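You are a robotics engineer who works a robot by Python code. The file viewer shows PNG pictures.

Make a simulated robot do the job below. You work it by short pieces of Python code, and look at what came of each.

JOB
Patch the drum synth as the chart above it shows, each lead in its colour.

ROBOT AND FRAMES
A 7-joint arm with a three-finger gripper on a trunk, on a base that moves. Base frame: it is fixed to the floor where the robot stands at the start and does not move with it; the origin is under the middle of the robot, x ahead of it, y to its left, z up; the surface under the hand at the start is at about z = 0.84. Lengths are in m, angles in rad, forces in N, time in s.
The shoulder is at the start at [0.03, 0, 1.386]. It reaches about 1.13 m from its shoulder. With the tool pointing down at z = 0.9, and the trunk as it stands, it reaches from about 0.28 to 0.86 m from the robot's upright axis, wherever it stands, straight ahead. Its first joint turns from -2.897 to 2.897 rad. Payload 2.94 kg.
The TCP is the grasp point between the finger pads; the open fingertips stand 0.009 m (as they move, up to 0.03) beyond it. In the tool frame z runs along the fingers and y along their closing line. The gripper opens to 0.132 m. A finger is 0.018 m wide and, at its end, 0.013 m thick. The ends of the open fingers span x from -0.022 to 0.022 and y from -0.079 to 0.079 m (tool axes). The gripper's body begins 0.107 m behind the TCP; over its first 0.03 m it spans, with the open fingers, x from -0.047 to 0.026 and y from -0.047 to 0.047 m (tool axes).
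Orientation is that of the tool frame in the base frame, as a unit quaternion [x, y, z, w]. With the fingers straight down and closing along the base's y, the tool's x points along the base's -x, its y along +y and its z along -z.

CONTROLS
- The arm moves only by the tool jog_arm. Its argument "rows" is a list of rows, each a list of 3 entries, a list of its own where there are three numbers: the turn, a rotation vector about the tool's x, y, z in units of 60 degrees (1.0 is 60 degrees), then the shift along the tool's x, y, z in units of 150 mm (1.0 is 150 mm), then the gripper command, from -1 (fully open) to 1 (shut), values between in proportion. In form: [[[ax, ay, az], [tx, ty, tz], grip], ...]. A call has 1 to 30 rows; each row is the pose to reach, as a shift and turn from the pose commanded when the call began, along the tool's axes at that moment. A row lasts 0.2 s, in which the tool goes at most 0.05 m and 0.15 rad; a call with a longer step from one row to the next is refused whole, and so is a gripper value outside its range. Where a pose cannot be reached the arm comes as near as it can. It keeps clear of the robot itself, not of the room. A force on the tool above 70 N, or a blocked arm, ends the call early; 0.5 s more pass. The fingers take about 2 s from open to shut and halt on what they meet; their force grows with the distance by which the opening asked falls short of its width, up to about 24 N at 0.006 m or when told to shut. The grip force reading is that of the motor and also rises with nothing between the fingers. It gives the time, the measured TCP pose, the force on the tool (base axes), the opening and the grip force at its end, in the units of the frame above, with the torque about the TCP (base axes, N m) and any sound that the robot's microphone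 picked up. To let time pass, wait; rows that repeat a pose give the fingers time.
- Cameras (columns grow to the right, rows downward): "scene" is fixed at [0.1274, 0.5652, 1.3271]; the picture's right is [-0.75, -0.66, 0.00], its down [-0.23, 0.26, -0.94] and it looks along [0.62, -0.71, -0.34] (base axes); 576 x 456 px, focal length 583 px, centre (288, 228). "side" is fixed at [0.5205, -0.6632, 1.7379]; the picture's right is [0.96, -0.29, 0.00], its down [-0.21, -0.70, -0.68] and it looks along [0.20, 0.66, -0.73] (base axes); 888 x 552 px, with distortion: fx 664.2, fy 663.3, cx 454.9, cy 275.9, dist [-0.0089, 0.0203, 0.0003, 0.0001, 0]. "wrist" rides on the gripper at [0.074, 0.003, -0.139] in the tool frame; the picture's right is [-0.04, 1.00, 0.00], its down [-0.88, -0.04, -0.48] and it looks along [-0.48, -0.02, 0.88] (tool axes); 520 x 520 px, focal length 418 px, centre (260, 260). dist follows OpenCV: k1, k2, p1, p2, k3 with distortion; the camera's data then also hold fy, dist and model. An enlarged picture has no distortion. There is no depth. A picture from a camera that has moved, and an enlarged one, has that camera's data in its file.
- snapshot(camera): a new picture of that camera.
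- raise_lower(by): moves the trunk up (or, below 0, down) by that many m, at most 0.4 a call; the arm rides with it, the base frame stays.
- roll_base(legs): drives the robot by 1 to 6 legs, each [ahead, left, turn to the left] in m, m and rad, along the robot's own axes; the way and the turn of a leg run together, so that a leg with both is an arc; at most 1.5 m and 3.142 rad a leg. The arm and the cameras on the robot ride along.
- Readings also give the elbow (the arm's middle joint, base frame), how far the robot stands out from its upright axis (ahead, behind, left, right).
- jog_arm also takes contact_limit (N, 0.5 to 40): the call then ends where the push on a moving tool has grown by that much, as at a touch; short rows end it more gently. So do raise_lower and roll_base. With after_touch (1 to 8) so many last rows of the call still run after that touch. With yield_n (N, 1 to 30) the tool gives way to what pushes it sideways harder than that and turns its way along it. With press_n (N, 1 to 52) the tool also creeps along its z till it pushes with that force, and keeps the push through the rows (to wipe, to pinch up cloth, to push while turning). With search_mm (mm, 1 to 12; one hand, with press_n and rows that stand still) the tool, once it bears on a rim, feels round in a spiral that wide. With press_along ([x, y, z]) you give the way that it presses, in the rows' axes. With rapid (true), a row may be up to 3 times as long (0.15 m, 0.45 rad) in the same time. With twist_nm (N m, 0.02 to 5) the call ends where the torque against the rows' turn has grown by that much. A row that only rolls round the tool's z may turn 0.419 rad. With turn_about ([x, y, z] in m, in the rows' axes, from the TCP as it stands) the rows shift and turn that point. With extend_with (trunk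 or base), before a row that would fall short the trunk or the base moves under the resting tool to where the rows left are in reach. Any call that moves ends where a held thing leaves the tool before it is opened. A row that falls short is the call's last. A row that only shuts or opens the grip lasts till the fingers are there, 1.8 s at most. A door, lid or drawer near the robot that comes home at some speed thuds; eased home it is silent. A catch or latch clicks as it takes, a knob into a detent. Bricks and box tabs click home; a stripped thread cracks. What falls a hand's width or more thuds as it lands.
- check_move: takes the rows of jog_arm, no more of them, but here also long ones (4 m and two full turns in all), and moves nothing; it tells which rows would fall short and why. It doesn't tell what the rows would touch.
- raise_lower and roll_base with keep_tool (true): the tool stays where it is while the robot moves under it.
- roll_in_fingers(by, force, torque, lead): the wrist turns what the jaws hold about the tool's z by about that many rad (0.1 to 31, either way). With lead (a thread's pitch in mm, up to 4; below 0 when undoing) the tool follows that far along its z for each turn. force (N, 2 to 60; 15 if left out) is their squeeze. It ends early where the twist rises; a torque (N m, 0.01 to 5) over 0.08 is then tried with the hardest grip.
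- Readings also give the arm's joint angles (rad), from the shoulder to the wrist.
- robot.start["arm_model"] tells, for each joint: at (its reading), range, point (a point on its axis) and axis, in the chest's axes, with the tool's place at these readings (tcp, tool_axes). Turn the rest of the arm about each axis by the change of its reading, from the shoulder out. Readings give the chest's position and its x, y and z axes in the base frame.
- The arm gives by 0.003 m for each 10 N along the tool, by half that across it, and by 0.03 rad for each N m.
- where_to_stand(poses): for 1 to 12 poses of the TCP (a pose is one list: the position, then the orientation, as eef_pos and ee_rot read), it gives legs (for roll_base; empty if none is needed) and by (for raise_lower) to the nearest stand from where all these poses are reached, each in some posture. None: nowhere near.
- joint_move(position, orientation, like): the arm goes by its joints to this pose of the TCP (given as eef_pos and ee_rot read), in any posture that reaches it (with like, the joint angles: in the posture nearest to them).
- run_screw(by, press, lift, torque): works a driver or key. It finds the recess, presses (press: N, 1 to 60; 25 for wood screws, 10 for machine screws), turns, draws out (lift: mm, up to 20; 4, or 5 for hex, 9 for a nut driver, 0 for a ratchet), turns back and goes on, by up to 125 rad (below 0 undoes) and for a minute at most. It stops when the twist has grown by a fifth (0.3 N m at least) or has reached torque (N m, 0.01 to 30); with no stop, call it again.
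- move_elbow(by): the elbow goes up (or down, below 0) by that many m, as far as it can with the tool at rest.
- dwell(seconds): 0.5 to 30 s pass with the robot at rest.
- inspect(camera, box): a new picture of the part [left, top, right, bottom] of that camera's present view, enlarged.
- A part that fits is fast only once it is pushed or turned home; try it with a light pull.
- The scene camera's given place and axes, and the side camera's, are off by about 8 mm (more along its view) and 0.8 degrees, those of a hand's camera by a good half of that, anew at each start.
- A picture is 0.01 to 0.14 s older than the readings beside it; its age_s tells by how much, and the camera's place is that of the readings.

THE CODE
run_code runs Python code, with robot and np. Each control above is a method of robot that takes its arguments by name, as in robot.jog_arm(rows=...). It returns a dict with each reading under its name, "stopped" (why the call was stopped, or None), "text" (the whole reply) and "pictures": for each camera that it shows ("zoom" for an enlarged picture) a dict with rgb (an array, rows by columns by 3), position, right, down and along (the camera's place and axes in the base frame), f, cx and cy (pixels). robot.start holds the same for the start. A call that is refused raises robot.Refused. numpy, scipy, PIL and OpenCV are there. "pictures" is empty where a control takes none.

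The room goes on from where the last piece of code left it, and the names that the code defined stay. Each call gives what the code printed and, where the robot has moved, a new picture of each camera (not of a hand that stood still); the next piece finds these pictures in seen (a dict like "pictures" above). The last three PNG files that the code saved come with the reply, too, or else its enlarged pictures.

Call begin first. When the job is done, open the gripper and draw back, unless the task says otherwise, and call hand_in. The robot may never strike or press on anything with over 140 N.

Request:
begin()

```text
The code runs in /workdir/runs/start0.
t: 0.0
eef_pos: [0.3725, -0.3793, 1.2656]
ee_rot: [0.0, 1.0, 0.001, -0.001]
force: [0.0, -0.5, -0.6]
wrist_torque: [0.0, -0.01, 0.01]
gripper_width: 0.1318
finger_force: 0.1
joint angles: [0.84, 0.087, 0.452, 1.759, 0.002, 0.841, -0.84]
elbow: [0.1408, -0.1243, 1.7798]
trunk travel left (down, up): [-0.45, 0.09]
robot x, y, heading: [-0.0014, -0.0035, -0.0]
stands out: [0.437, 0.27, 0.273, 0.467]
chest position: [0.0046, -0.0031, 1.3846]
chest axes: [[1.0, 0.0, -0.0029], [0.0, 1.0, 0.0017], [0.0029, -0.0017, 1.0]]
at 0 s; pictures: scene, wrist, side
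```

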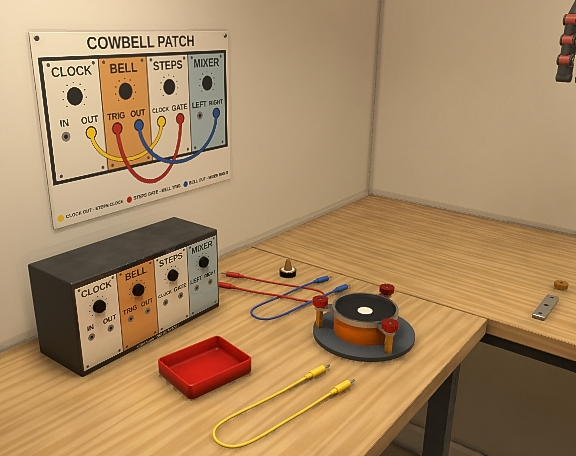

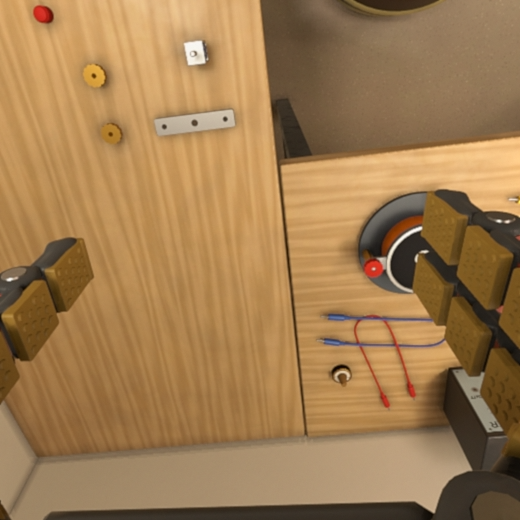

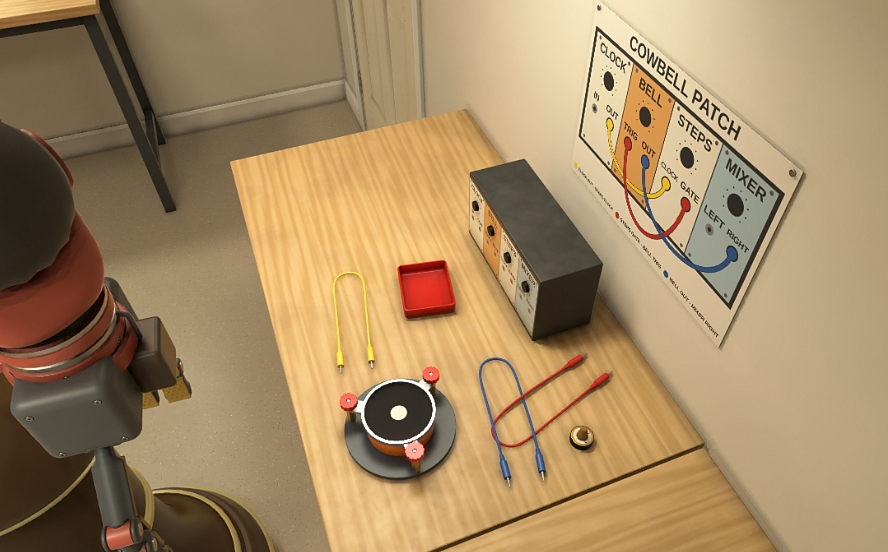

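```python
print(robot.start.keys())
print(robot.start['arm_model'])
from PIL import Image
def save(p,name):
    Image.fromarray(np.asarray(p['rgb']).astype(np.uint8)).save(name)
r=robot.inspect(camera='scene',box=[20,20,250,235]); save(r['pictures']['zoom'],'a.png'); print({k:v for k,v in r['pictures']['zoom'].items() if k!='rgb'}, r['pictures']['zoom']['rgb'].shape)
r=robot.inspect(camera='scene',box=[20,205,240,385]); save(r['pictures']['zoom'],'b.png')
r=robot.inspect(camera='side',box=[320,240,640,510]); save(r['pictures']['zoom'],'c.png')
for k,p in robot.start['pictures'].items(): print(k,{a:b for a,b in p.items() if a!='rgb'})
```

```text
dict_keys(['stopped', 'text', 't', 'eef_pos', 'ee_rot', 'force', 'wrist_torque', 'gripper_width', 'finger_force', 'joint angles', 'elbow', 'trunk travel left (down, up)', 'robot x, y, heading', 'stands out', 'chest position', 'chest axes', 'pictures', 'arm_model'])
{'at': [0.83933, 0.08692, 0.45239, 1.75912, 0.00122, 0.84142, -0.84003], 'range': [[-2.86234, 2.86234], [-1.46608, 2.05949], [-0.45379, 1.65806], [0.03491, 2.56563], [-2.86234, 2.86234], [-2.00713, 2.00713], [-3.00197, 3.00197]], 'point': [[0.0265, 0.002, -0.1769], [0.026, 0.0023, 0.0011], [0.0383, -0.0118, 0.224], [0.1383, -0.1235, 0.395], [0.2228, -0.2176, 0.3385], [0.3634, -0.3739, 0.1525], [0.3637, -0.374, 0.0825]], 'axis': [[0.0029, -0.0017, -1.0], [0.7442, 0.668, 0.001], [0.7442, 0.668, 0.001], [0.7442, 0.668, 0.001], [0.5007, -0.5569, -0.6627], [0.7447, 0.6674, 0.0019], [0.0048, -0.0025, -1.0]], 'slides': [False, False, False, False, False, False, False], 'tcp': [0.3647, -0.3745, -0.1155], 'tool_axes': [[-1.0, 0.0, -0.0048], [0.0, 1.0, -0.0025], [0.0048, -0.0025, -1.0]]}
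{'position': array([0.1274, 0.5652, 1.3271]), 'right': array([-0.7541, -0.6568,  0.    ]), 'down': array([-0.2254,  0.2588, -0.9393]), 'along': array([ 0.6169, -0.7083, -0.3432]), 'f': 1235.7, 'cx': 610.8, 'cy': 441.2, 'age_s': 0.032} (456, 576, 3)
scene {'position': array([0.1274, 0.5652, 1.3271]), 'right': array([-0.7541, -0.6568,  0.    ]), 'down': array([-0.2254,  0.2588, -0.9393]), 'along': array([ 0.6169, -0.7083, -0.3432]), 'f': 582.6, 'cx': 288.0, 'cy': 228.0, 'age_s': 0.032}
wrist {'position': array([ 0.2974, -0.3748,  1.4043]), 'right': array([4.45e-02, 9.99e-01, 1.00e-04]), 'down': array([ 0.8794, -0.0392,  0.4745]), 'along': array([ 0.4741, -0.021 , -0.8802]), 'f': 418.0, 'cx': 260.0, 'cy': 260.0, 'age_s': 0.054}
side {'position': array([ 0.5205, -0.6632,  1.7379]), 'right': array([ 0.9582, -0.2862,  0.    ]), 'down': array([-0.2086, -0.6985, -0.6845]), 'along': array([ 0.1959,  0.6559, -0.729 ]), 'f': 664.2, 'cx': 454.9, 'cy': 275.9, 'fy': 663.3, 'dist': array([-0.0089,  0.0203,  0.0003,  0.0001,  0.    ]), 'model': 'radial', 'age_s': 0.039}
at 0 s; pictures: a.png, b.png, c.png
```

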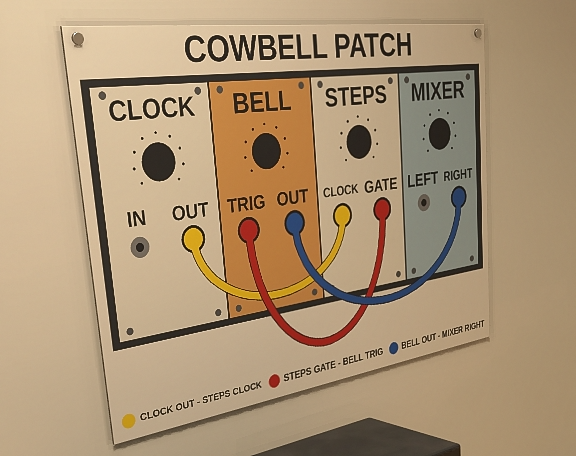

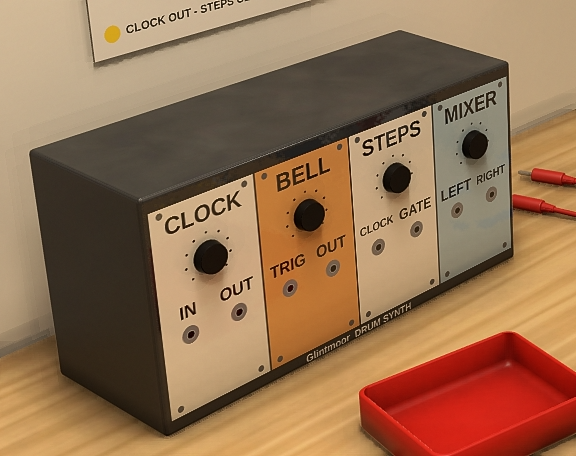

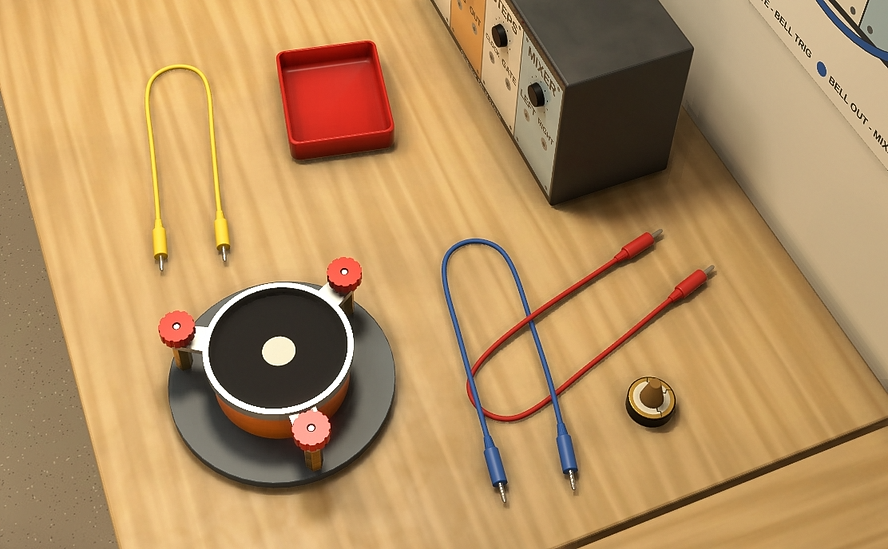

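```python
import cv2
from scipy.spatial.transform import Rotation as Rot
np.set_printoptions(precision=4,suppress=True)
def ray(p,u,v):
    f=p['f']; fy=p.get('fy',f)
    if 'dist' in p and p['dist'] is not None:
        K=np.array([[f,0,p['cx']],[0,fy,p['cy']],[0,0,1.]])
        x,y=cv2.undistortPoints(np.array([[[u,v]]],float),K,np.array(p['dist']))[0,0]
    else: x,y=(u-p['cx'])/f,(v-p['cy'])/fy
    d=np.array(p['along'])+x*np.array(p['right'])+y*np.array(p['down'])
    return np.array(p['position']),d/np.linalg.norm(d)
def onz(p,u,v,z=0.84):
    o,d=ray(p,u,v); return o+d*(z-o[2])/d[2]
def tri(*obs):
    A=np.zeros((3,3));b=np.zeros(3);R=[]
    for p,u,v in obs:
        o,d=ray(p,u,v);M=np.eye(3)-np.outer(d,d);A+=M;b+=M@o;R.append((M,o))
    x=np.linalg.solve(A,b)
    return x,np.array([np.linalg.norm(M@(x-o)) for M,o in R])
def proj(p,X):
    d=np.array(X)-np.array(p['position']);z=d@p['along']
    return np.array([p['cx']+p['f']*(d@p['right'])/z,p['cy']+p.get('fy',p['f'])*(d@p['down'])/z])
P0=robot.start['pictures']; sc=P0['scene']; sd=P0['side']; wr=P0['wrist']
for n,a,b in [('synth top front left',(75,285),(470,173)),('top front right',(217,229),(538,282)),('bottom front right',(218,305),(532,340)),('top back right',(174,217),(603,263)),('top back left',(28,264),(525,159)),
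  ('yel1',(320,371),(371,354)),('yel2',(344,386),(340,359)),('blue1',(322,280),(540,462)),('blue2',(339,288),(505,468)),('red1',(233,274),(602,380)),('red2',(226,285),(576,361)),('drum',(365,310),(399,412))]:
    print(n,*tri((sc,*a),(sd,*b)))
for n,b in [('tray',(398,266)),('tray',(446,261)),('tray',(455,306)),('tray',(405,314))]: print(n,onz(sd,*b,0.865))
for n,b in [('table',(231,161)),('table',(467,109)),('table',(705,447)),('table',(330,550)),('top',(581,437))]: print(n,onz(sd,*b,0.84))
```

```text
synth top front left [0.8093 0.2255 0.9967] [0.0104 0.0104]
top front right [ 0.8305 -0.0494  0.993 ] [0.0085 0.0085]
bottom front right [ 0.8346 -0.0477  0.8476] [0.0078 0.0078]
top back right [ 0.9402 -0.0437  0.9932] [0.0108 0.0108]
top back left [0.918  0.2349 0.9984] [0.0091 0.0091]
yel1 [ 0.5685 -0.0001  0.8509] [0.008 0.008]
yel2 [0.5194 0.0063 0.8504] [0.006 0.006]
blue1 [ 0.7652 -0.2571  0.8433] [0.0085 0.0085]
blue2 [ 0.7156 -0.2496  0.843 ] [0.0058 0.0058]
red1 [ 0.9108 -0.1564  0.8485] [0.0091 0.0091]
red2 [ 0.8847 -0.1117  0.8495] [0.0102 0.0102]
drum [ 0.5859 -0.1405  0.8853] [0.0062 0.0062]
tray [0.6625 0.1758 0.865 ]
tray [0.7502 0.163  0.865 ]
tray [0.7348 0.0536 0.865 ]
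tray [0.6477 0.0608 0.865 ]
table [0.3862 0.6222 0.84  ]
table [0.9494 0.6701 0.84  ]
table [ 1.0193 -0.2986  0.84  ]
table [ 0.4578 -0.2897  0.84  ]
top [ 0.8487 -0.2301  0.84  ]
at 0 s; pictures: none, as the robot has not moved
```

```python
S={'r':robot.start,'grip':-1.0}
def pose(r=None):
    r=r or S['r']; return np.array(r['eef_pos'],float),Rot.from_quat(r['ee_rot'])
def show(r):
    p,R=pose(r)
    print('t',r['t'],'p',p,'q',np.array(r['ee_rot']),'F',r['force'],'T',r['wrist_torque'],'w',r['gripper_width'],'ff',r['finger_force'],'stop',r['stopped'])
    for l in r['text'].split('\n'):
        if any(k in l.lower() for k in ('sound','click','thud','short','left the','heard')): print('   >>',l)
DOWN=Rot.from_quat([0,1,0,0])
def ori(yaw=0,pitch=0,roll=0):
    # yaw about z (deg): heading of the tool's -x; pitch>0: fingers lean toward that heading
    return Rot.from_euler('z',yaw,degrees=True)*Rot.from_euler('x',roll,degrees=True)*Rot.from_euler('y',-pitch,degrees=True)*DOWN
def mkrows(p0,R0,p1,R1,grip,step=0.04,astep=0.12):
    dp=R0.inv().apply(np.array(p1)-p0); rv=(R0.inv()*R1).as_rotvec()
    n=max(1,int(np.ceil(max(np.linalg.norm(dp)/step,np.linalg.norm(rv)/astep))))
    return [[list(rv*(i/n)/np.radians(60)),list(dp*(i/n)/0.15),float(grip)] for i in range(1,n+1)]
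def jog(rows,quiet=False,**kw):
    r=robot.jog_arm(rows=[[[float(x) for x in a],[float(x) for x in b],float(g)] for a,b,g in rows],**kw); S['r']=r; S['grip']=rows[-1][2]
    if not quiet or r['stopped']: show(r)
    return r
def goto(p1=None,R1=None,grip=None,step=0.04,astep=0.12,quiet=False,**kw):
    if grip is None: grip=S['grip']
    p0,R0=pose()
    if p1 is None: p1=p0
    if R1 is None: R1=R0
    while True:
        p0,R0=pose()
        rows=mkrows(p0,R0,p1,R1,grip,step,astep)
        r=jog(rows[:30],quiet=quiet or len(rows)>30,**kw)
        if len(rows)<=30 or r['stopped']: return r
def rel(d,grip=None,step=0.04,**kw):
    p0,R0=pose(); return goto(p0+np.array(d),R0,grip,step,**kw)
def chk(p1,R1):
    p0,R0=pose(); rows=mkrows(p0,R0,p1,R1,S['grip'],10,10)
    print(robot.check_move(rows=[[[float(x) for x in a],[float(x) for x in b],float(g)] for a,b,g in rows])['text'])
def zoom(cam,box,name=None):
    r=robot.inspect(camera=cam,box=[int(round(b)) for b in box]); z=r['pictures']['zoom']
    if name: save(z,name)
    return z
def snap(cam='wrist'):
    r=robot.snapshot(camera=cam); return r['pictures'][cam]
chk([0.58,0.0,1.10],ori())
r=goto([0.50,-0.15,1.2],ori())
r=goto([0.55,0.03,1.10],ori())
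print(r['text'])
```

```text
every row is in reach
t 2.6 p [ 0.4986 -0.1487  1.2013] q [ 0.     1.     0.002 -0.001] F [0.0, -0.5, 0.3] T [-0.01, -0.01, -0.02] w 0.1318 ff 0.0 stop None
t 4.4 p [0.5503 0.0328 1.0962] q [ 0.001  1.    -0.004  0.   ] F [-0.1, -0.5, 0.1] T [0.03, -0.02, 0.01] w 0.1318 ff 0.1 stop None
t: 4.4
eef_pos: [0.5503, 0.0328, 1.0962]
ee_rot: [0.001, 1.0, -0.004, 0.0]
force: [-0.1, -0.5, 0.1]
wrist_torque: [0.03, -0.02, 0.01]
gripper_width: 0.1318
finger_force: 0.1
joint angles: [-0.063, 0.304, 0.609, 1.695, -0.014, 0.529, 0.075]
elbow: [0.2992, 0.015, 1.7035]
joints allow a turn about the tool's z of: [2.793, -2.967]
trunk travel left (down, up): [-0.45, 0.09]
robot x, y, heading: [-0.0014, -0.0035, -0.0]
stands out: [0.605, 0.27, 0.278, 0.27]
chest position: [0.0067, 0.0009, 1.3857]
chest axes: [[1.0, 0.0, -0.0045], [0.0, 1.0, -0.001], [0.0045, 0.001, 1.0]]
at 4 s; pictures: scene, wrist, side
```

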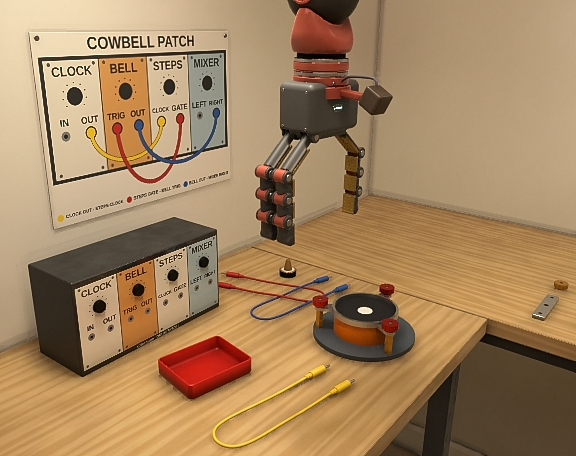

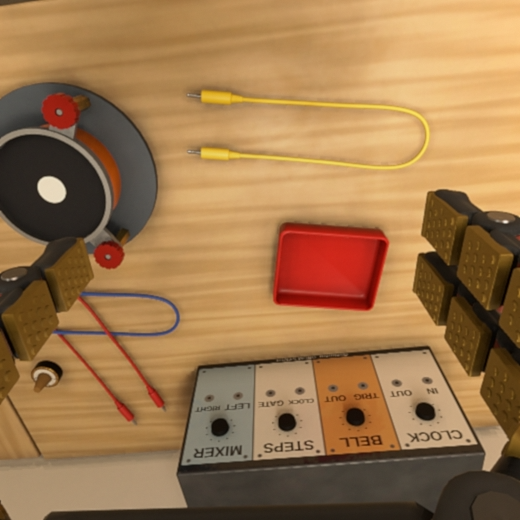

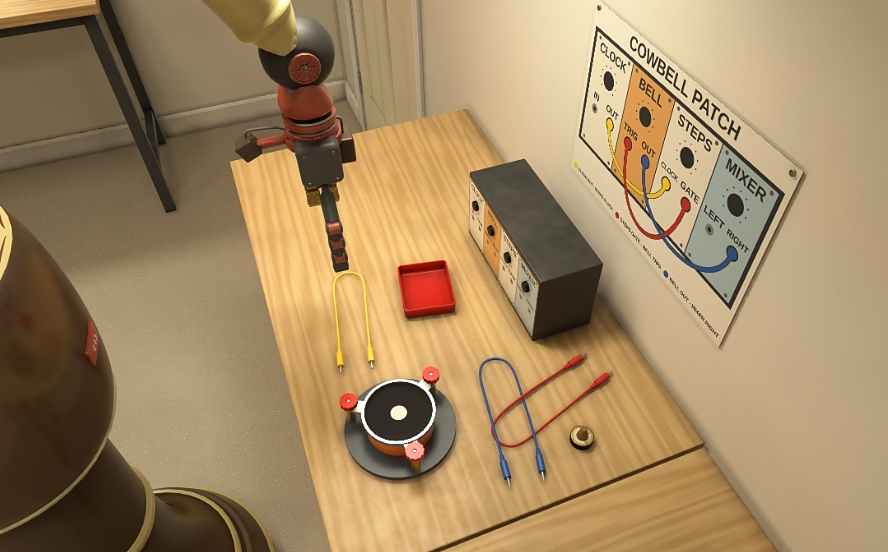

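```python
V=[]
V.append(seen['wrist'])
z=zoom('wrist',[175,70,275,170],'a.png')
r=jog([[[0,0,0],[0,0,0],0.8]]*3)
z=zoom('scene',[240,60,420,260],'b.png')
z=zoom('side',[230,100,420,300],'c.png')
```

```text
t 7.4 p [0.5502 0.0326 1.096 ] q [ 0.001  1.    -0.004  0.   ] F [-0.7, -0.2, -0.1] T [-0.01, -0.02, 0.02] w 0.0137 ff 0.0 stop None
at 7 s; pictures: scene, wrist, side, a.png, b.png, c.png
```

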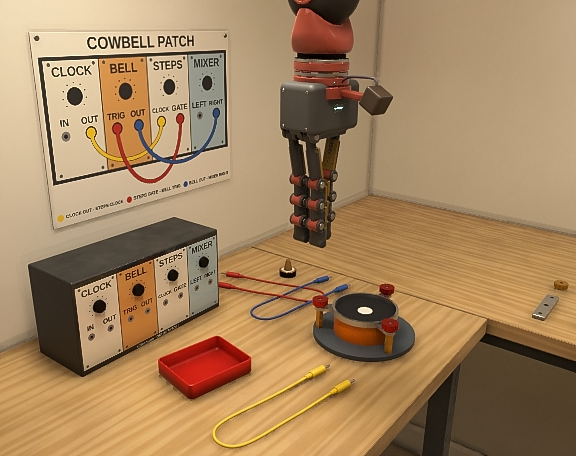

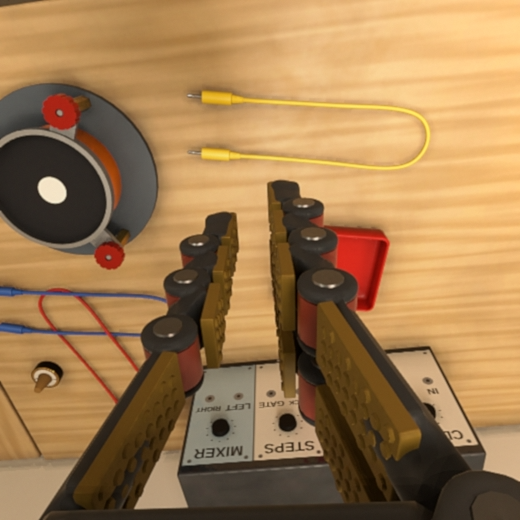

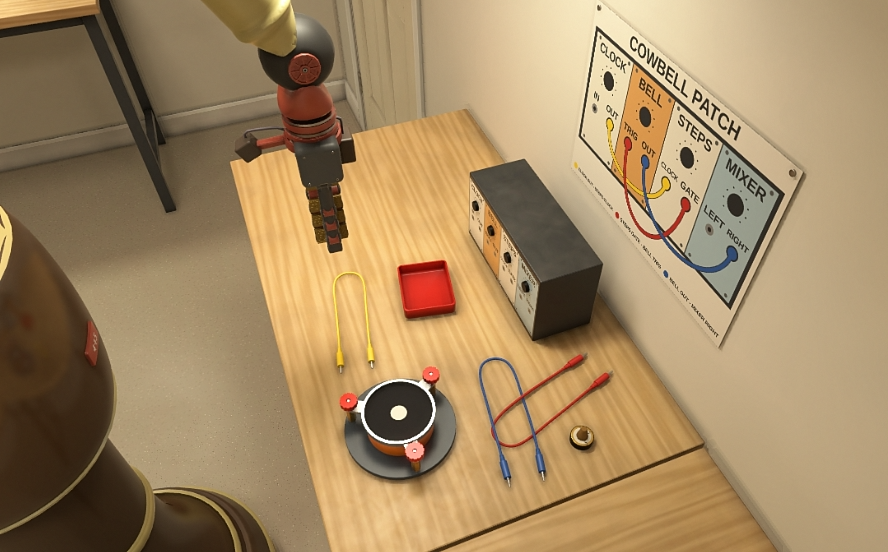

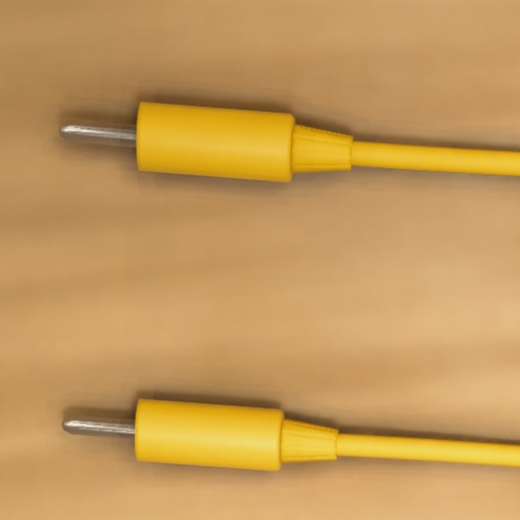

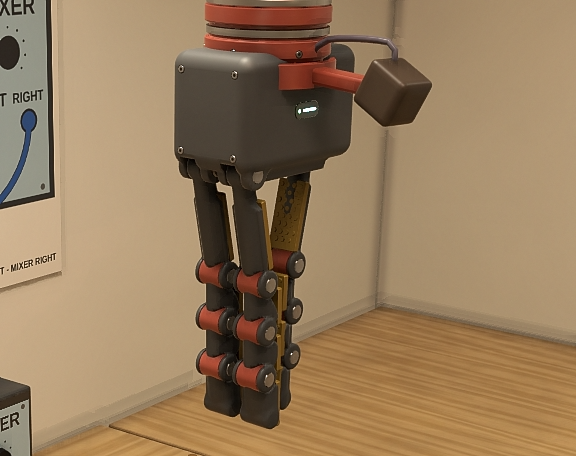

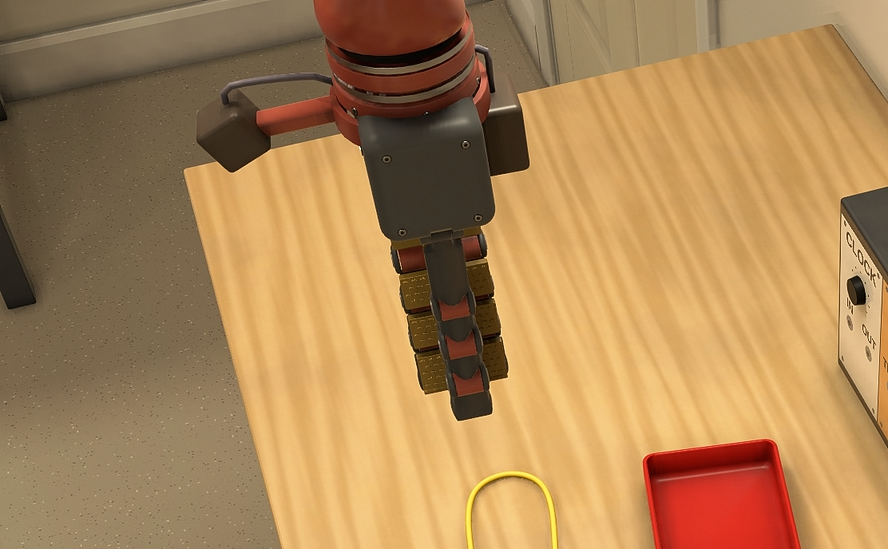

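```python
def go(p1=None,R1=None,grip=None,tol=0.0008,n=2,**kw):
    p0,R0=pose()
    if p1 is None: p1=p0
    if R1 is None: R1=R0
    p1=np.array(p1,float)
    r=goto(p1,R1,grip,quiet=True,**kw)
    for i in range(n):
        if r['stopped']: break
        r=jog([[[0,0,0],[0,0,0],S['grip']]],quiet=True)
        p,R=pose()
        if np.linalg.norm(p-p1)<tol and (R.inv()*R1).magnitude()<0.006: break
        if np.linalg.norm(p-p1)>0.02: print('far off',p-p1); break
        r=goto(p1,R1,quiet=True)
    show(r); return r
def view(name=None):
    r=robot.snapshot(camera='wrist'); p=r['pictures']['wrist']
    rr=r if 'eef_pos' in r else S['r']
    p=dict(p); p['tp']=np.array(rr['eef_pos']); p['tq']=np.array(rr['ee_rot'])
    if name: save(p,name)
    return p
r=go([0.68,0.09,1.0],ori(pitch=40),grip=-1)
print(r['text'])
v1=view(); print({k:v for k,v in v1.items() if k!='rgb'})
```

```text
t 13.3 p [0.6797 0.09   1.0019] q [-0.002  0.94   0.001  0.341] F [0.5, -0.7, 0.5] T [0.01, 0.05, -0.01] w 0.132 ff 0.0 stop None
t: 13.3
eef_pos: [0.6797, 0.09, 1.0019]
ee_rot: [-0.002, 0.94, 0.001, 0.341]
force: [0.5, -0.7, 0.5]
wrist_torque: [0.01, 0.05, -0.01]
gripper_width: 0.132
finger_force: 0.0
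joint angles: [-0.182, 0.108, 1.665, 0.836, -2.525, 0.194, 2.67]
elbow: [0.2612, 0.0439, 1.55]
joints allow a turn about the tool's z of: [0.349, -5.934]
trunk travel left (down, up): [-0.466, 0.074]
robot x, y, heading: [-0.0014, -0.0035, -0.0]
stands out: [0.702, 0.27, 0.28, 0.27]
chest position: [0.0069, 0.002, 1.4064]
chest axes: [[1.0, 0.0, -0.0046], [0.0, 1.0, -0.0017], [0.0046, 0.0017, 1.0]]
{'position': array([0.5347, 0.0921, 1.0617]), 'right': array([0.0263, 0.9992, 0.0277]), 'down': array([ 0.3702, -0.0355,  0.9283]), 'along': array([ 0.9286, -0.0142, -0.3708]), 'f': 418.0, 'cx': 260.0, 'cy': 260.0, 'age_s': 0.028, 'tp': array([0.6797, 0.09  , 1.0019]), 'tq': array([-0.002,  0.94 ,  0.001,  0.341])}
at 13 s; pictures: scene, wrist, side
```

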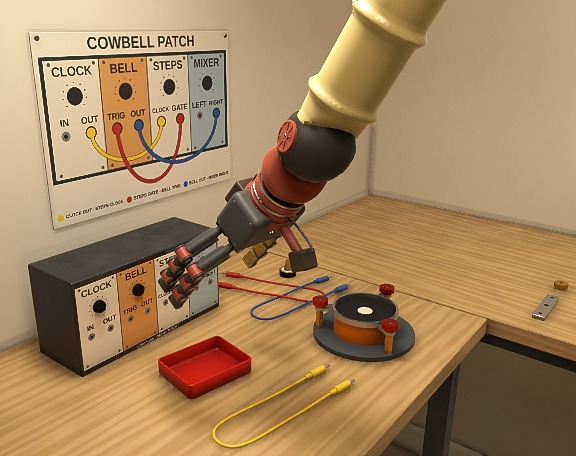

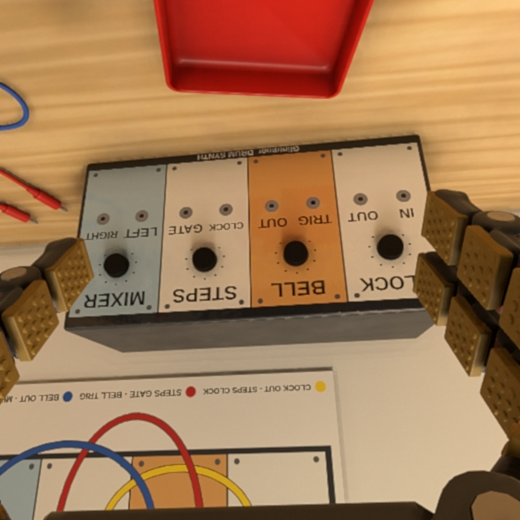

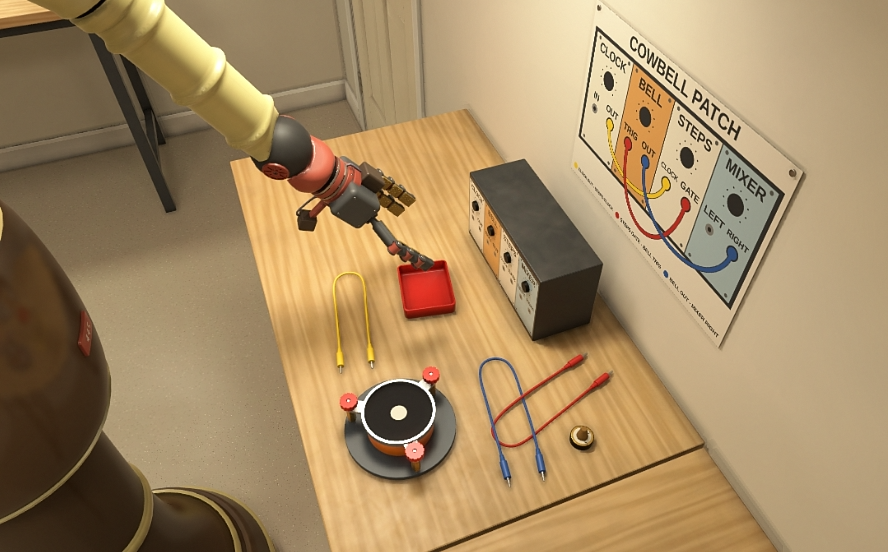

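```python
z1=zoom('wrist',[80,150,250,320],'a.png'); z2=zoom('wrist',[250,130,430,310],'b.png')
z3=zoom('wrist',[255,185,345,275],'c.png')
print({k:v for k,v in z3.items() if k!='rgb'})
```

```text
{'position': array([0.5347, 0.0921, 1.0617]), 'right': array([0.0263, 0.9992, 0.0277]), 'down': array([ 0.3702, -0.0355,  0.9283]), 'along': array([ 0.9286, -0.0142, -0.3708]), 'f': 2414.9, 'cx': 28.9, 'cy': 433.3, 'age_s': 0.028}
at 13 s; pictures: a.png, b.png, c.png
```

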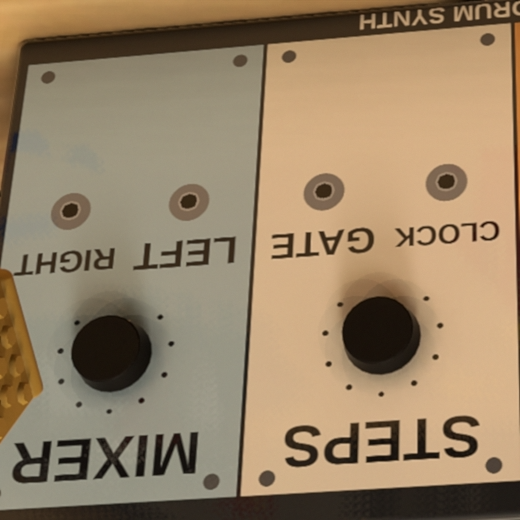

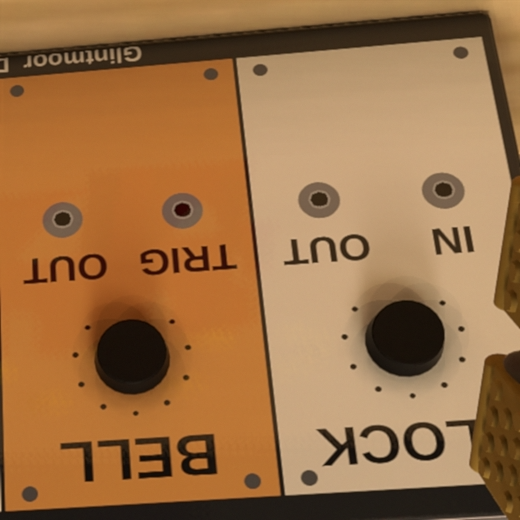

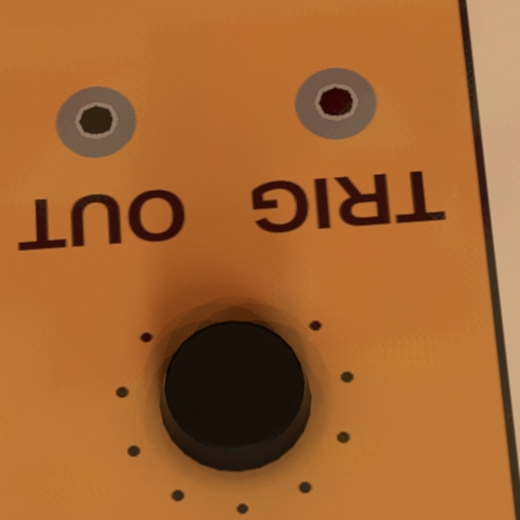

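```python
names=['IN','COUT','TRIG','BOUT','SCLK','GATE','LEFT','RIGHT']
px1=[(403.5,196),(360.5,199),(313,203),(271.5,206),(226,209.5),(186,212.5),(141.5,216),(103,219)]
px0=[(428,381),(397,383),(363,386),(333,388),(300,391),(271,393),(238,396),(209,398)]
J={}
for n,a,b in zip(names,px0,px1):
    J[n],e=tri((V[0],*a),(v1,*b)); print(n,J[n],e)
def z2full(z,p,u,v):
    return np.array([(u-z['cx'])/z['f']*p['f']+p['cx'],(v-z['cy'])/z['f']*p['f']+p['cy']])
def blob(z,u,v,rad):
    im=np.asarray(z['rgb']).astype(float).sum(2)/3
    im=cv2.GaussianBlur(im,(0,0),1.0)
    H,W=im.shape; yy,xx=np.mgrid[:H,:W]
    m=(xx-u)**2+(yy-v)**2<rad**2
    sm=cv2.GaussianBlur(im,(0,0),3.0)
    i=np.argmin(np.where(m,sm,1e9)); y0,x0=divmod(i,W)
    lo=sm[y0,x0]; hi=np.median(im[m])
    th=lo+0.3*(hi-lo)
    n,lab=cv2.connectedComponents((im<th).astype(np.uint8))
    mm=lab==lab[y0,x0]
    return xx[mm].mean(),yy[mm].mean(),mm.sum()
def findjacks(p,which=names,rad=7,dbg=None):
    out={};tiles=[]
    for n in which:
        u,v=proj(p,J[n])
        if not(8<u<512 and 8<v<512): continue
        l=int(np.clip(u-43,0,433));t=int(np.clip(v-43,0,433))
        z=zoom('wrist',[l,t,l+87,t+87])
        uz,vz=proj(z,J[n]); s=z['f']/p['f']
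        x,y,a=blob(z,uz,vz,rad*s)
        out[n]=z2full(z,p,x+0.5,y+0.5)
        im=np.asarray(z['rgb']).copy(); cv2.drawMarker(im,(int(round(x)),int(round(y))),(0,255,0),0,10,1)
        im=np.pad(im,((70,70),(70,70),(0,0)))
        t_=im[int(y):int(y)+140,int(x):int(x)+140].copy(); cv2.putText(t_,n,(2,14),0,0.45,(0,0,255),1); tiles.append(t_)
    if dbg is not None: dbg.append(np.hstack(tiles+[np.zeros((140,140,3),np.uint8)]*(8-len(tiles))))
    return out
OBS=[];dbg=[]
OBS.append((v1,findjacks(v1,dbg=dbg))); print(OBS[-1][1])
r=go([0.68,0.09,1.02],ori(pitch=0)); print(r['joint angles'],r['chest position'])
v=view(); OBS.append((v,findjacks(v,dbg=dbg)))
Image.fromarray(np.vstack(dbg)).save('a.png')
```

```text
IN [0.8129 0.1989 0.9029] [0.0012 0.0012]
COUT [0.8136 0.1661 0.9037] [0.0008 0.0008]
TRIG [0.8159 0.1301 0.9043] [0.0006 0.0006]
BOUT [0.8173 0.0981 0.9047] [0.0003 0.0003]
SCLK [0.8211 0.0626 0.9042] [0.0001 0.0001]
GATE [0.8225 0.031  0.9047] [0. 0.]
LEFT [ 0.8266 -0.0053  0.9039] [0.0002 0.0002]
RIGHT [ 0.8292 -0.0374  0.9036] [0.0006 0.0006]
{'IN': array([403.6106, 195.6891]), 'COUT': array([360.587 , 199.0036]), 'TRIG': array([313.1795, 202.6333]), 'BOUT': array([271.6818, 205.8385]), 'SCLK': array([225.9594, 209.3696]), 'GATE': array([185.8598, 212.4609]), 'LEFT': array([141.7007, 215.8633]), 'RIGHT': array([102.9845, 218.8561])}
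t 18.8 p [0.6812 0.0897 1.0212] q [-0.004  1.    -0.003 -0.001] F [0.1, 0.1, 0.5] T [0.01, 0.01, -0.04] w 0.132 ff 0.1 stop None
[-0.14, 0.951, -0.094, 1.669, -0.009, 0.614, 0.141] [0.0085, 0.0032, 1.36]
at 19 s; pictures: scene, wrist, side, a.png
```

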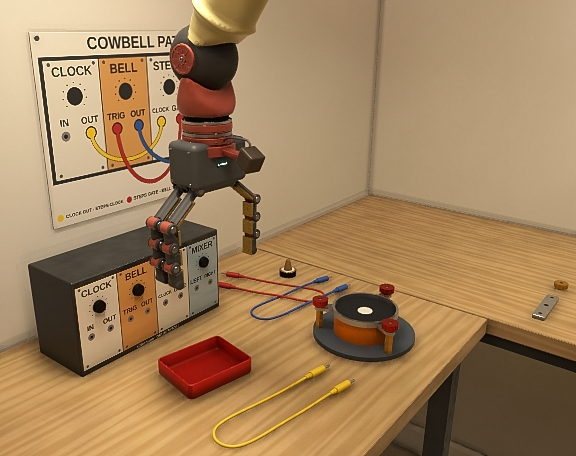

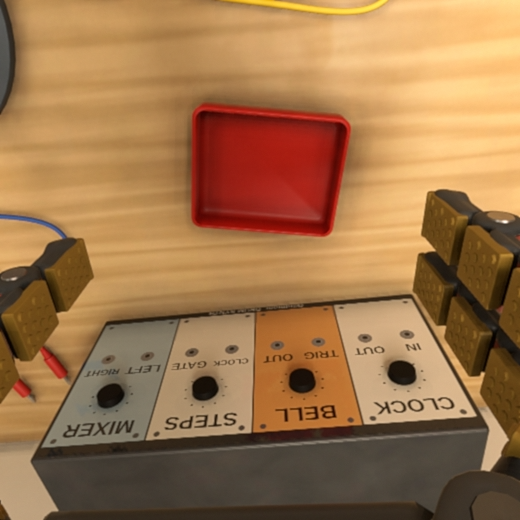

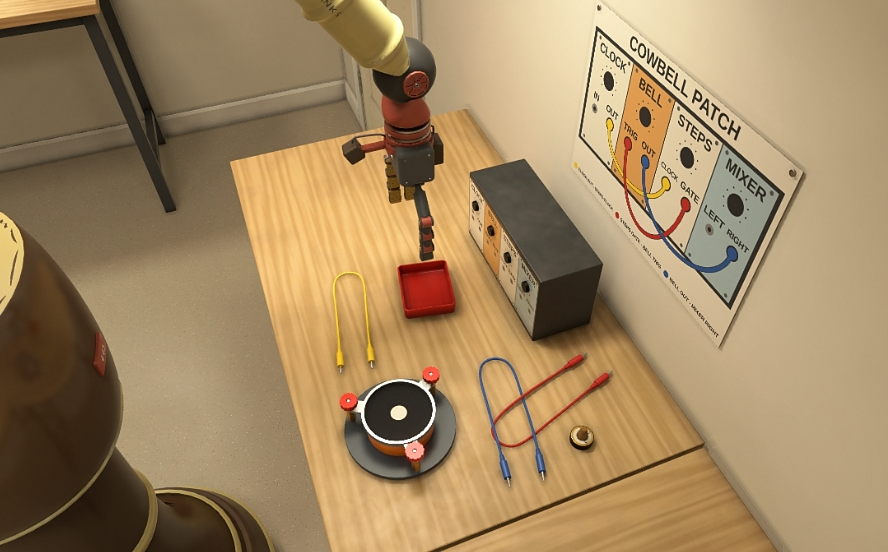

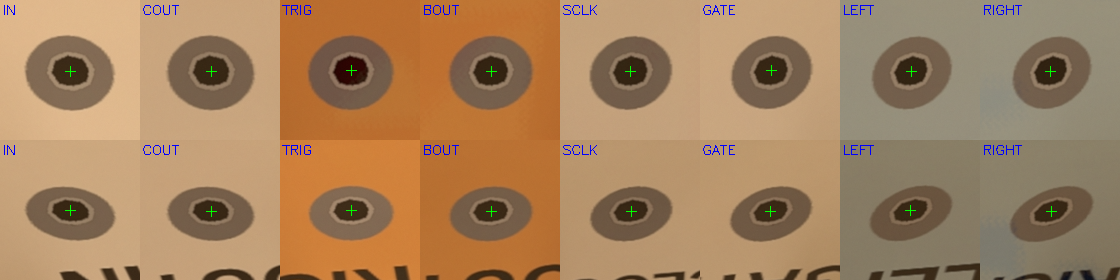

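```python
dbg=[]
for p_,o in [([0.70,0.02,1.0],ori(yaw=35,pitch=10)),([0.68,0.16,1.0],ori(yaw=-30,pitch=10)),([0.70,0.08,0.94],ori(yaw=0,pitch=10)),([0.70,0.0,0.99],ori(yaw=0,pitch=5,roll=20)),([0.68,0.14,1.0],ori(yaw=0,pitch=5,roll=-20))]:
    r=go(p_,o); print(r['joint angles'])
    robot.dwell(seconds=0.5)
    v=view(); OBS.append((v,findjacks(v,dbg=dbg)))
Image.fromarray(np.vstack(dbg)).save('a.png')
```

```text
t 22.4 p [0.6993 0.0196 1.0003] q [-0.298  0.951  0.026  0.082] F [0.0, 0.1, 0.0] T [-0.01, -0.01, 0.02] w 0.132 ff 0.0 stop None
[0.012, 0.927, -0.033, 1.717, 0.269, 0.398, -0.86]
t 27.4 p [0.68   0.1615 1.    ] q [ 0.258  0.962 -0.024  0.085] F [0.3, 0.4, 0.4] T [-0.02, 0.03, 0.02] w 0.132 ff 0.1 stop None
[-0.295, 0.915, 0.002, 1.684, -0.316, 0.436, 1.1]
t 31.2 p [0.6993 0.0793 0.9404] q [-0.001  0.996 -0.001  0.091] F [0.0, -0.2, 0.2] T [0.01, 0.01, -0.01] w 0.132 ff 0.1 stop None
[-0.126, 0.998, 0.03, 1.662, -0.094, 0.267, 0.213]
t 35.5 p [ 0.7009 -0.0001  0.9895] q [0.004 0.984 0.173 0.045] F [0.3, 0.1, 0.1] T [-0.01, 0.01, 0.01] w 0.132 ff 0.1 stop None
[0.141, 0.963, 0.031, 1.597, 0.665, 0.604, -0.7]
t 40.4 p [0.6819 0.141  1.0003] q [-0.005  0.985 -0.17   0.04 ] F [-0.7, 1.2, -0.3] T [-0.08, 0.01, -0.01] w 0.132 ff 0.1 stop None
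[-0.349, 0.977, 0.016, 1.55, -0.55, 0.714, 0.782]
at 41 s; pictures: scene, wrist, side, a.png
```

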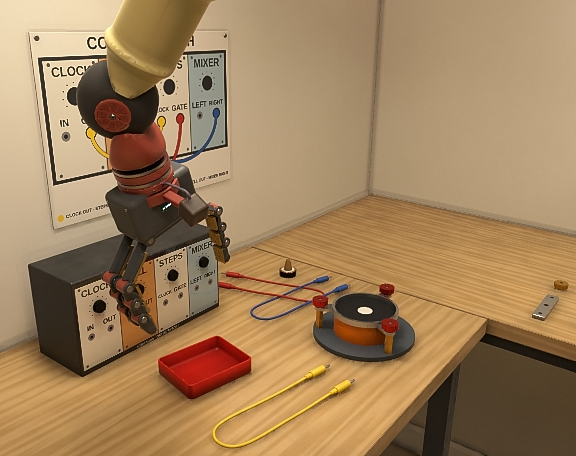

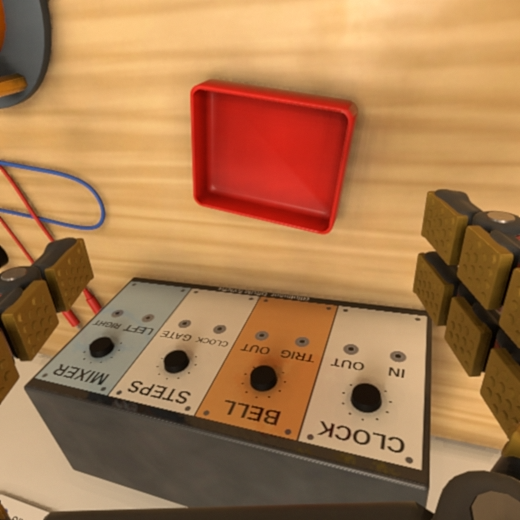

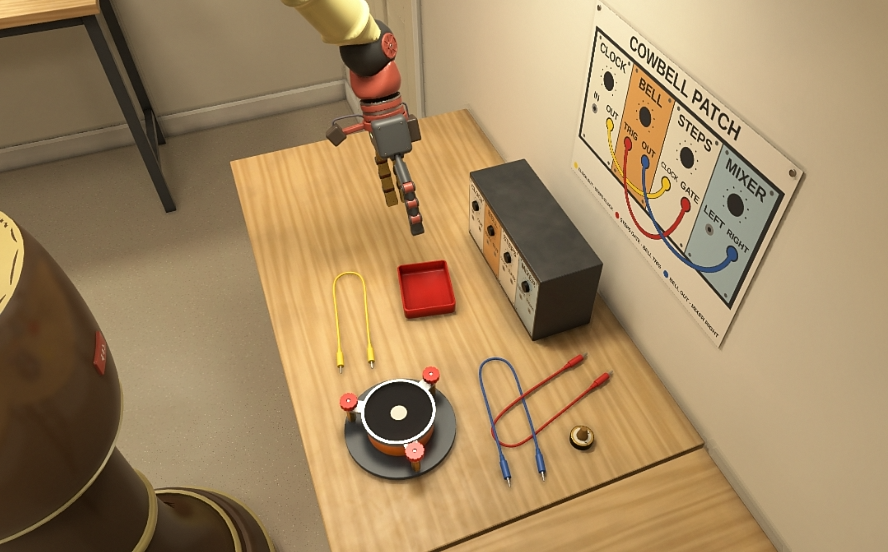

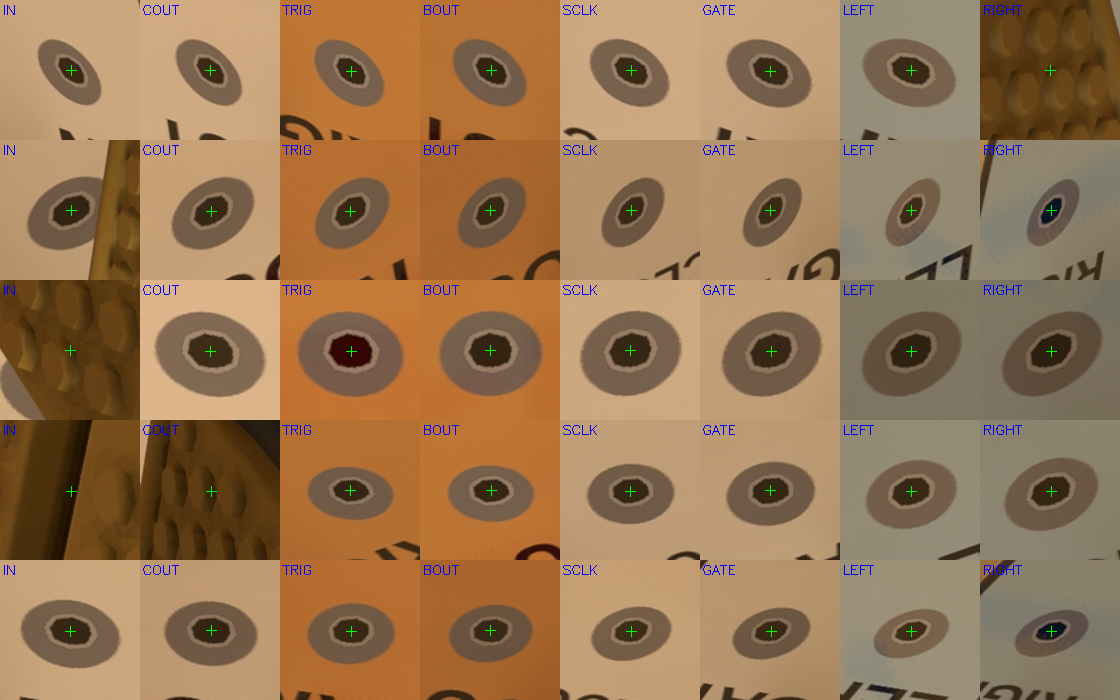

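```python
from scipy.optimize import least_squares
OBS[2][1].pop('RIGHT',None); OBS[4][1].pop('IN',None); OBS[5][1].pop('IN',None); OBS[5][1].pop('COUT',None)
def camR(p):
    M=np.array([p['right'],p['down'],p['along']]).T
    return Rot.from_matrix(M)
def cor(p,c=None):
    c=CAL if c is None else c
    R=camR(p); q=dict(p); q['position']=np.array(p['position'])+R.apply(c[:3])
    M=(R*Rot.from_rotvec(c[3:6])).as_matrix(); q['right'],q['down'],q['along']=M.T
    return q
def res(x):
    c=x[:6]; X=x[6:].reshape(8,3); out=[]
    for p,o in OBS:
        q=cor(p,c)
        for n,uv in o.items(): out+=list(proj(q,X[names.index(n)])-uv)
    out+=list(c[:3]/0.005*0.3)+list(c[3:6]/0.008*0.3)
    return np.array(out)
x0=np.r_[np.zeros(6),np.array([J[n] for n in names]).ravel()]
s=least_squares(res,x0,x_scale=0.001); CAL=s.x[:6]; X=s.x[6:].reshape(8,3)
print(CAL,np.sqrt(np.mean(s.fun**2))); print(X)
cov=np.linalg.inv(s.jac.T@s.jac)*np.mean(s.fun**2); print(np.sqrt(np.diag(cov))[:9])
for p,o in OBS:
    q=cor(p); print(np.mean([proj(q,X[names.index(n)])-uv for n,uv in o.items()],0),np.std([proj(q,X[names.index(n)])-uv for n,uv in o.items()],0))
print(np.linalg.norm(np.diff(X,axis=0),axis=1))
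d=X[0]-X[-1]; print('yaw',np.degrees(np.arctan2(-d[0],d[1])))
for p,o in OBS:
    Rt=Rot.from_quat(p['tq']); print(Rt.inv().apply(p['position']-p['tp']),(Rt.inv()*camR(p)).as_rotvec())
```

```text
[ 0.0018 -0.0056 -0.0025 -0.0127  0.0045  0.0062] 0.8774373048412183
[[ 0.8174  0.204   0.8983]
 [ 0.8195  0.1711  0.8988]
 [ 0.8215  0.1344  0.899 ]
 [ 0.8239  0.1017  0.8989]
 [ 0.8265  0.065   0.8988]
 [ 0.8288  0.0324  0.8987]
 [ 0.8314 -0.0042  0.8985]
 [ 0.834  -0.0369  0.8984]]
[0.0013 0.0011 0.0008 0.0032 0.0034 0.0022 0.0008 0.0006 0.0009]
[-0.2729 -0.4279] [0.2957 0.2134]
[2.066  0.3171] [0.1039 0.1515]
[-0.2621  0.7312] [0.303  0.2668]
[-0.5884 -0.0721] [0.2123 0.3787]
[-0.2067 -1.0708] [0.0691 0.2277]
[0.1318 1.6355] [0.3338 0.1055]
[-0.8975 -0.6801] [0.0286 0.2363]
[0.033  0.0368 0.0328 0.0368 0.0328 0.0367 0.0328]
yaw 3.9432730920097088
[ 0.0729  0.0028 -0.1389] [-0.3832 -0.3974  1.576 ]
[ 0.0731  0.0035 -0.1373] [-0.3797 -0.3995  1.5804]
[ 0.0726  0.0039 -0.1383] [-0.384  -0.4004  1.5773]
[ 0.0735  0.0025 -0.1395] [-0.3814 -0.402   1.5789]
[ 0.0719  0.0045 -0.1396] [-0.3805 -0.4027  1.5814]
[ 0.0746  0.0044 -0.1385] [-0.3816 -0.3988  1.5763]
[ 0.0734  0.0032 -0.1397] [-0.3822 -0.4019  1.5771]
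at 41 s; pictures: none, as the robot has not moved
```

```python
for n,x in zip(names,X): J[n]=x.copy()
YAW=3.94
EX=np.array([np.cos(np.radians(YAW)),np.sin(np.radians(YAW)),0]); EY=np.array([-EX[1],EX[0],0]); EZ=np.array([0,0,1.])
O=X.mean(0)
def pan(x): d=np.array(x)-O; return np.array([d@EX,d@EY,d[2]])
def onplane(p,u,v,o=None,n=EX):
    o=O if o is None else o
    a,d=ray(p,u,v); return a+d*((o-a)@n)/(d@n)
print([pan(x) for x in X])
# tool-pose-based fit as a comparison
def res2(x):
    Xx=x[6:].reshape(8,3); out=[]
    for p,o in OBS:
        Rt=Rot.from_quat(p['tq']); M=(Rt*Rot.from_rotvec(x[3:6])).as_matrix()
        q=dict(position=p['tp']+Rt.apply(x[:3]),right=M[:,0],down=M[:,1],along=M[:,2],f=418.,cx=260,cy=260)
        for n,uv in o.items(): out+=list(proj(q,Xx[names.index(n)])-uv)
    return np.array(out)
s2=least_squares(res2,np.r_[0.074,0.003,-0.139,-0.382,-0.4,1.578,X.ravel()],x_scale=0.001); print(s2.x[:6],np.sqrt(np.mean(s2.fun**2))); print(s2.x[6:].reshape(8,3))
q=cor(z3)
print('dial dots',[pan(onplane(q,*uv)) for uv in [(146,337),(315,325),(242,508),(122,392),(347,377)]])
print('knob base top',pan(onplane(q,238,471)),'ring dia',pan(onplane(q,296,104))-pan(onplane(q,377,102)),'hole',pan(onplane(q,320,102))-pan(onplane(q,352,101)))
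print('jack',pan(onplane(q,336,102)))
a=OBS[1][0]; b=OBS[4][0]; save(b,'b.png')
print('knob face',pan(tri((cor(z3),234,385),(cor(a),301.5,379.5))[0]))
print('top edge',pan(onplane(cor(a),258,446)),pan(onplane(cor(a),33,461)),pan(onplane(cor(a),487,428)),'bottom',onplane(cor(a),258,306))
q=cor(V[0])
def zz(u,v): return (175+u/5.2,70+v/5.2)
for pts in ([(60,131),(137,136),(293,148),(352,153),(215,107),(212,177)],[(63,426),(136,430),(282,440),(338,445),(210,404),(208,467)]):
    w=[onz(q,*zz(*uv),0.846) for uv in pts]; print(w[0],w[3],[round(np.linalg.norm(w[i+1]-w[i]),4) for i in (0,1,2,4)])
```

```text
[array([ 0.0003,  0.1208, -0.0004]), array([0.0002, 0.0879, 0.0001]), array([-0.0003,  0.0511,  0.0004]), array([-0.0003,  0.0183,  0.0002]), array([-0.0002, -0.0184,  0.0001]), array([-0.0001, -0.0512, -0.    ]), array([ 0.    , -0.0879, -0.0002]), array([ 0.0003, -0.1207, -0.0003])]
[ 0.0782  0.0029 -0.1429 -0.3934 -0.3977  1.5832] 0.6451217899077601
[[ 0.8201  0.2043  0.8976]
 [ 0.8222  0.1709  0.8977]
 [ 0.8248  0.1335  0.8975]
 [ 0.8273  0.1002  0.8973]
 [ 0.83    0.0628  0.897 ]
 [ 0.8324  0.0295  0.8968]
 [ 0.8351 -0.0078  0.8965]
 [ 0.8381 -0.0414  0.8958]]
dial dots [array([0.    , 0.0234, 0.0331]), array([0.    , 0.0457, 0.033 ]), array([0.    , 0.0345, 0.0577]), array([-0.    ,  0.0199,  0.0407]), array([0.    , 0.0492, 0.0407])]
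knob base top [0.     0.0343 0.0527] ring dia [ 0.     -0.0109 -0.0006] hole [ 0.     -0.0043 -0.0002]
jack [0.     0.051  0.0003]
knob face [-0.0032  0.0335  0.042 ]
top edge [-0.      0.0014  0.0908] [ 0.     -0.1417  0.0898] [-0.      0.1388  0.0898] bottom [0.8253 0.0842 0.8417]
[ 0.5203 -0.0282  0.846 ] [0.5262 0.0208 0.846 ] [np.float64(0.013), np.float64(0.0264), np.float64(0.01), np.float64(0.0112)]
[ 0.5699 -0.0343  0.846 ] [0.5757 0.0149 0.846 ] [np.float64(0.0131), np.float64(0.0263), np.float64(0.0101), np.float64(0.0114)]
at 41 s; pictures: b.png
```

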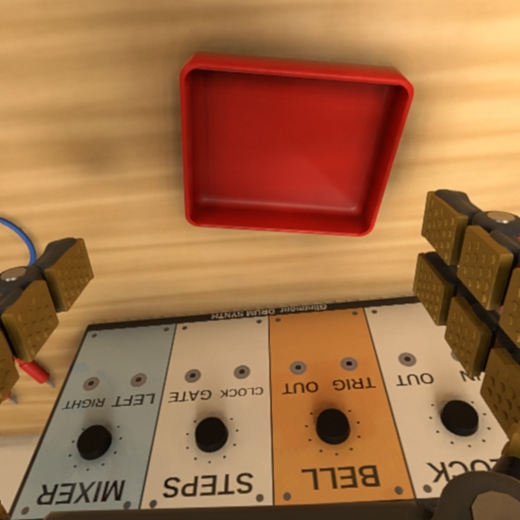

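```python
q=cor(z3); f=pan(onplane(q,234,385)); c=pan(q['position']); print('knob h',(0.0425-f[2])/(c[2]-f[2])*-c[0],f)
def g_of(w): return float(np.clip(1-2*w/0.132,-1,1))
def touch(d,lim=3,step=0.004,**kw):
    p0,R0=pose(); rows=mkrows(p0,R0,p0+np.array(d),R0,S['grip'],step)
    return jog(rows[:30],contact_limit=lim,**kw)
r=go([0.61,0.01,0.98],ori(),grip=g_of(0.012))
r=go([0.61,0.01,0.885],ori())
r=touch([0,0,-0.05],3); print(r['text'])
z=zoom('scene',[230,290,330,390],'a.png'); z=zoom('side',[350,290,450,370],'b.png')
```

```text
knob h 0.004384273338796325 [0.     0.0345 0.0407]
t 44.2 p [0.61   0.0093 0.98  ] q [ 0.     1.    -0.001 -0.001] F [0.0, -0.3, -1.3] T [0.04, 0.02, 0.0] w 0.0117 ff 0.0 stop None
t 47.1 p [0.6108 0.0093 0.8852] q [ 0.004  1.    -0.002  0.002] F [-0.5, 0.5, 0.3] T [-0.02, 0.02, -0.04] w 0.0117 ff 0.0 stop None
t 48.9 p [0.6117 0.0079 0.868 ] q [ 0.003  1.    -0.004  0.002] F [-0.3, 0.0, 0.2] T [0.0, -0.02, -0.01] w 0.0117 ff 0.1 stop stopped in row 6: the force on the tool changed by as much as was asked; the commanded pose now lies on the row's line, as far along as the tool got
t: 48.9
eef_pos: [0.6117, 0.0079, 0.868]
ee_rot: [0.003, 1.0, -0.004, 0.002]
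force: [-0.3, 0.0, 0.2]
wrist_torque: [0.0, -0.02, -0.01]
gripper_width: 0.0117
finger_force: 0.1
joint angles: [-0.016, 1.025, 0.159, 1.663, -0.021, 0.286, 0.044]
elbow: [0.4456, 0.0087, 1.5226]
joints allow a turn about the tool's z of: [2.967, -2.967]
trunk travel left (down, up): [-0.425, 0.115]
robot x, y, heading: [-0.0014, -0.0035, -0.0]
stands out: [0.661, 0.27, 0.278, 0.27]
chest position: [0.0078, 0.0016, 1.3607]
chest axes: [[1.0, 0.0, -0.0062], [0.0, 1.0, -0.001], [0.0062, 0.001, 1.0]]
stopped in row 6: the force on the tool changed by as much as was asked; the commanded pose now lies on the row's line, as far along as the tool got
at 49 s; pictures: scene, wrist, side, a.png, b.png
```

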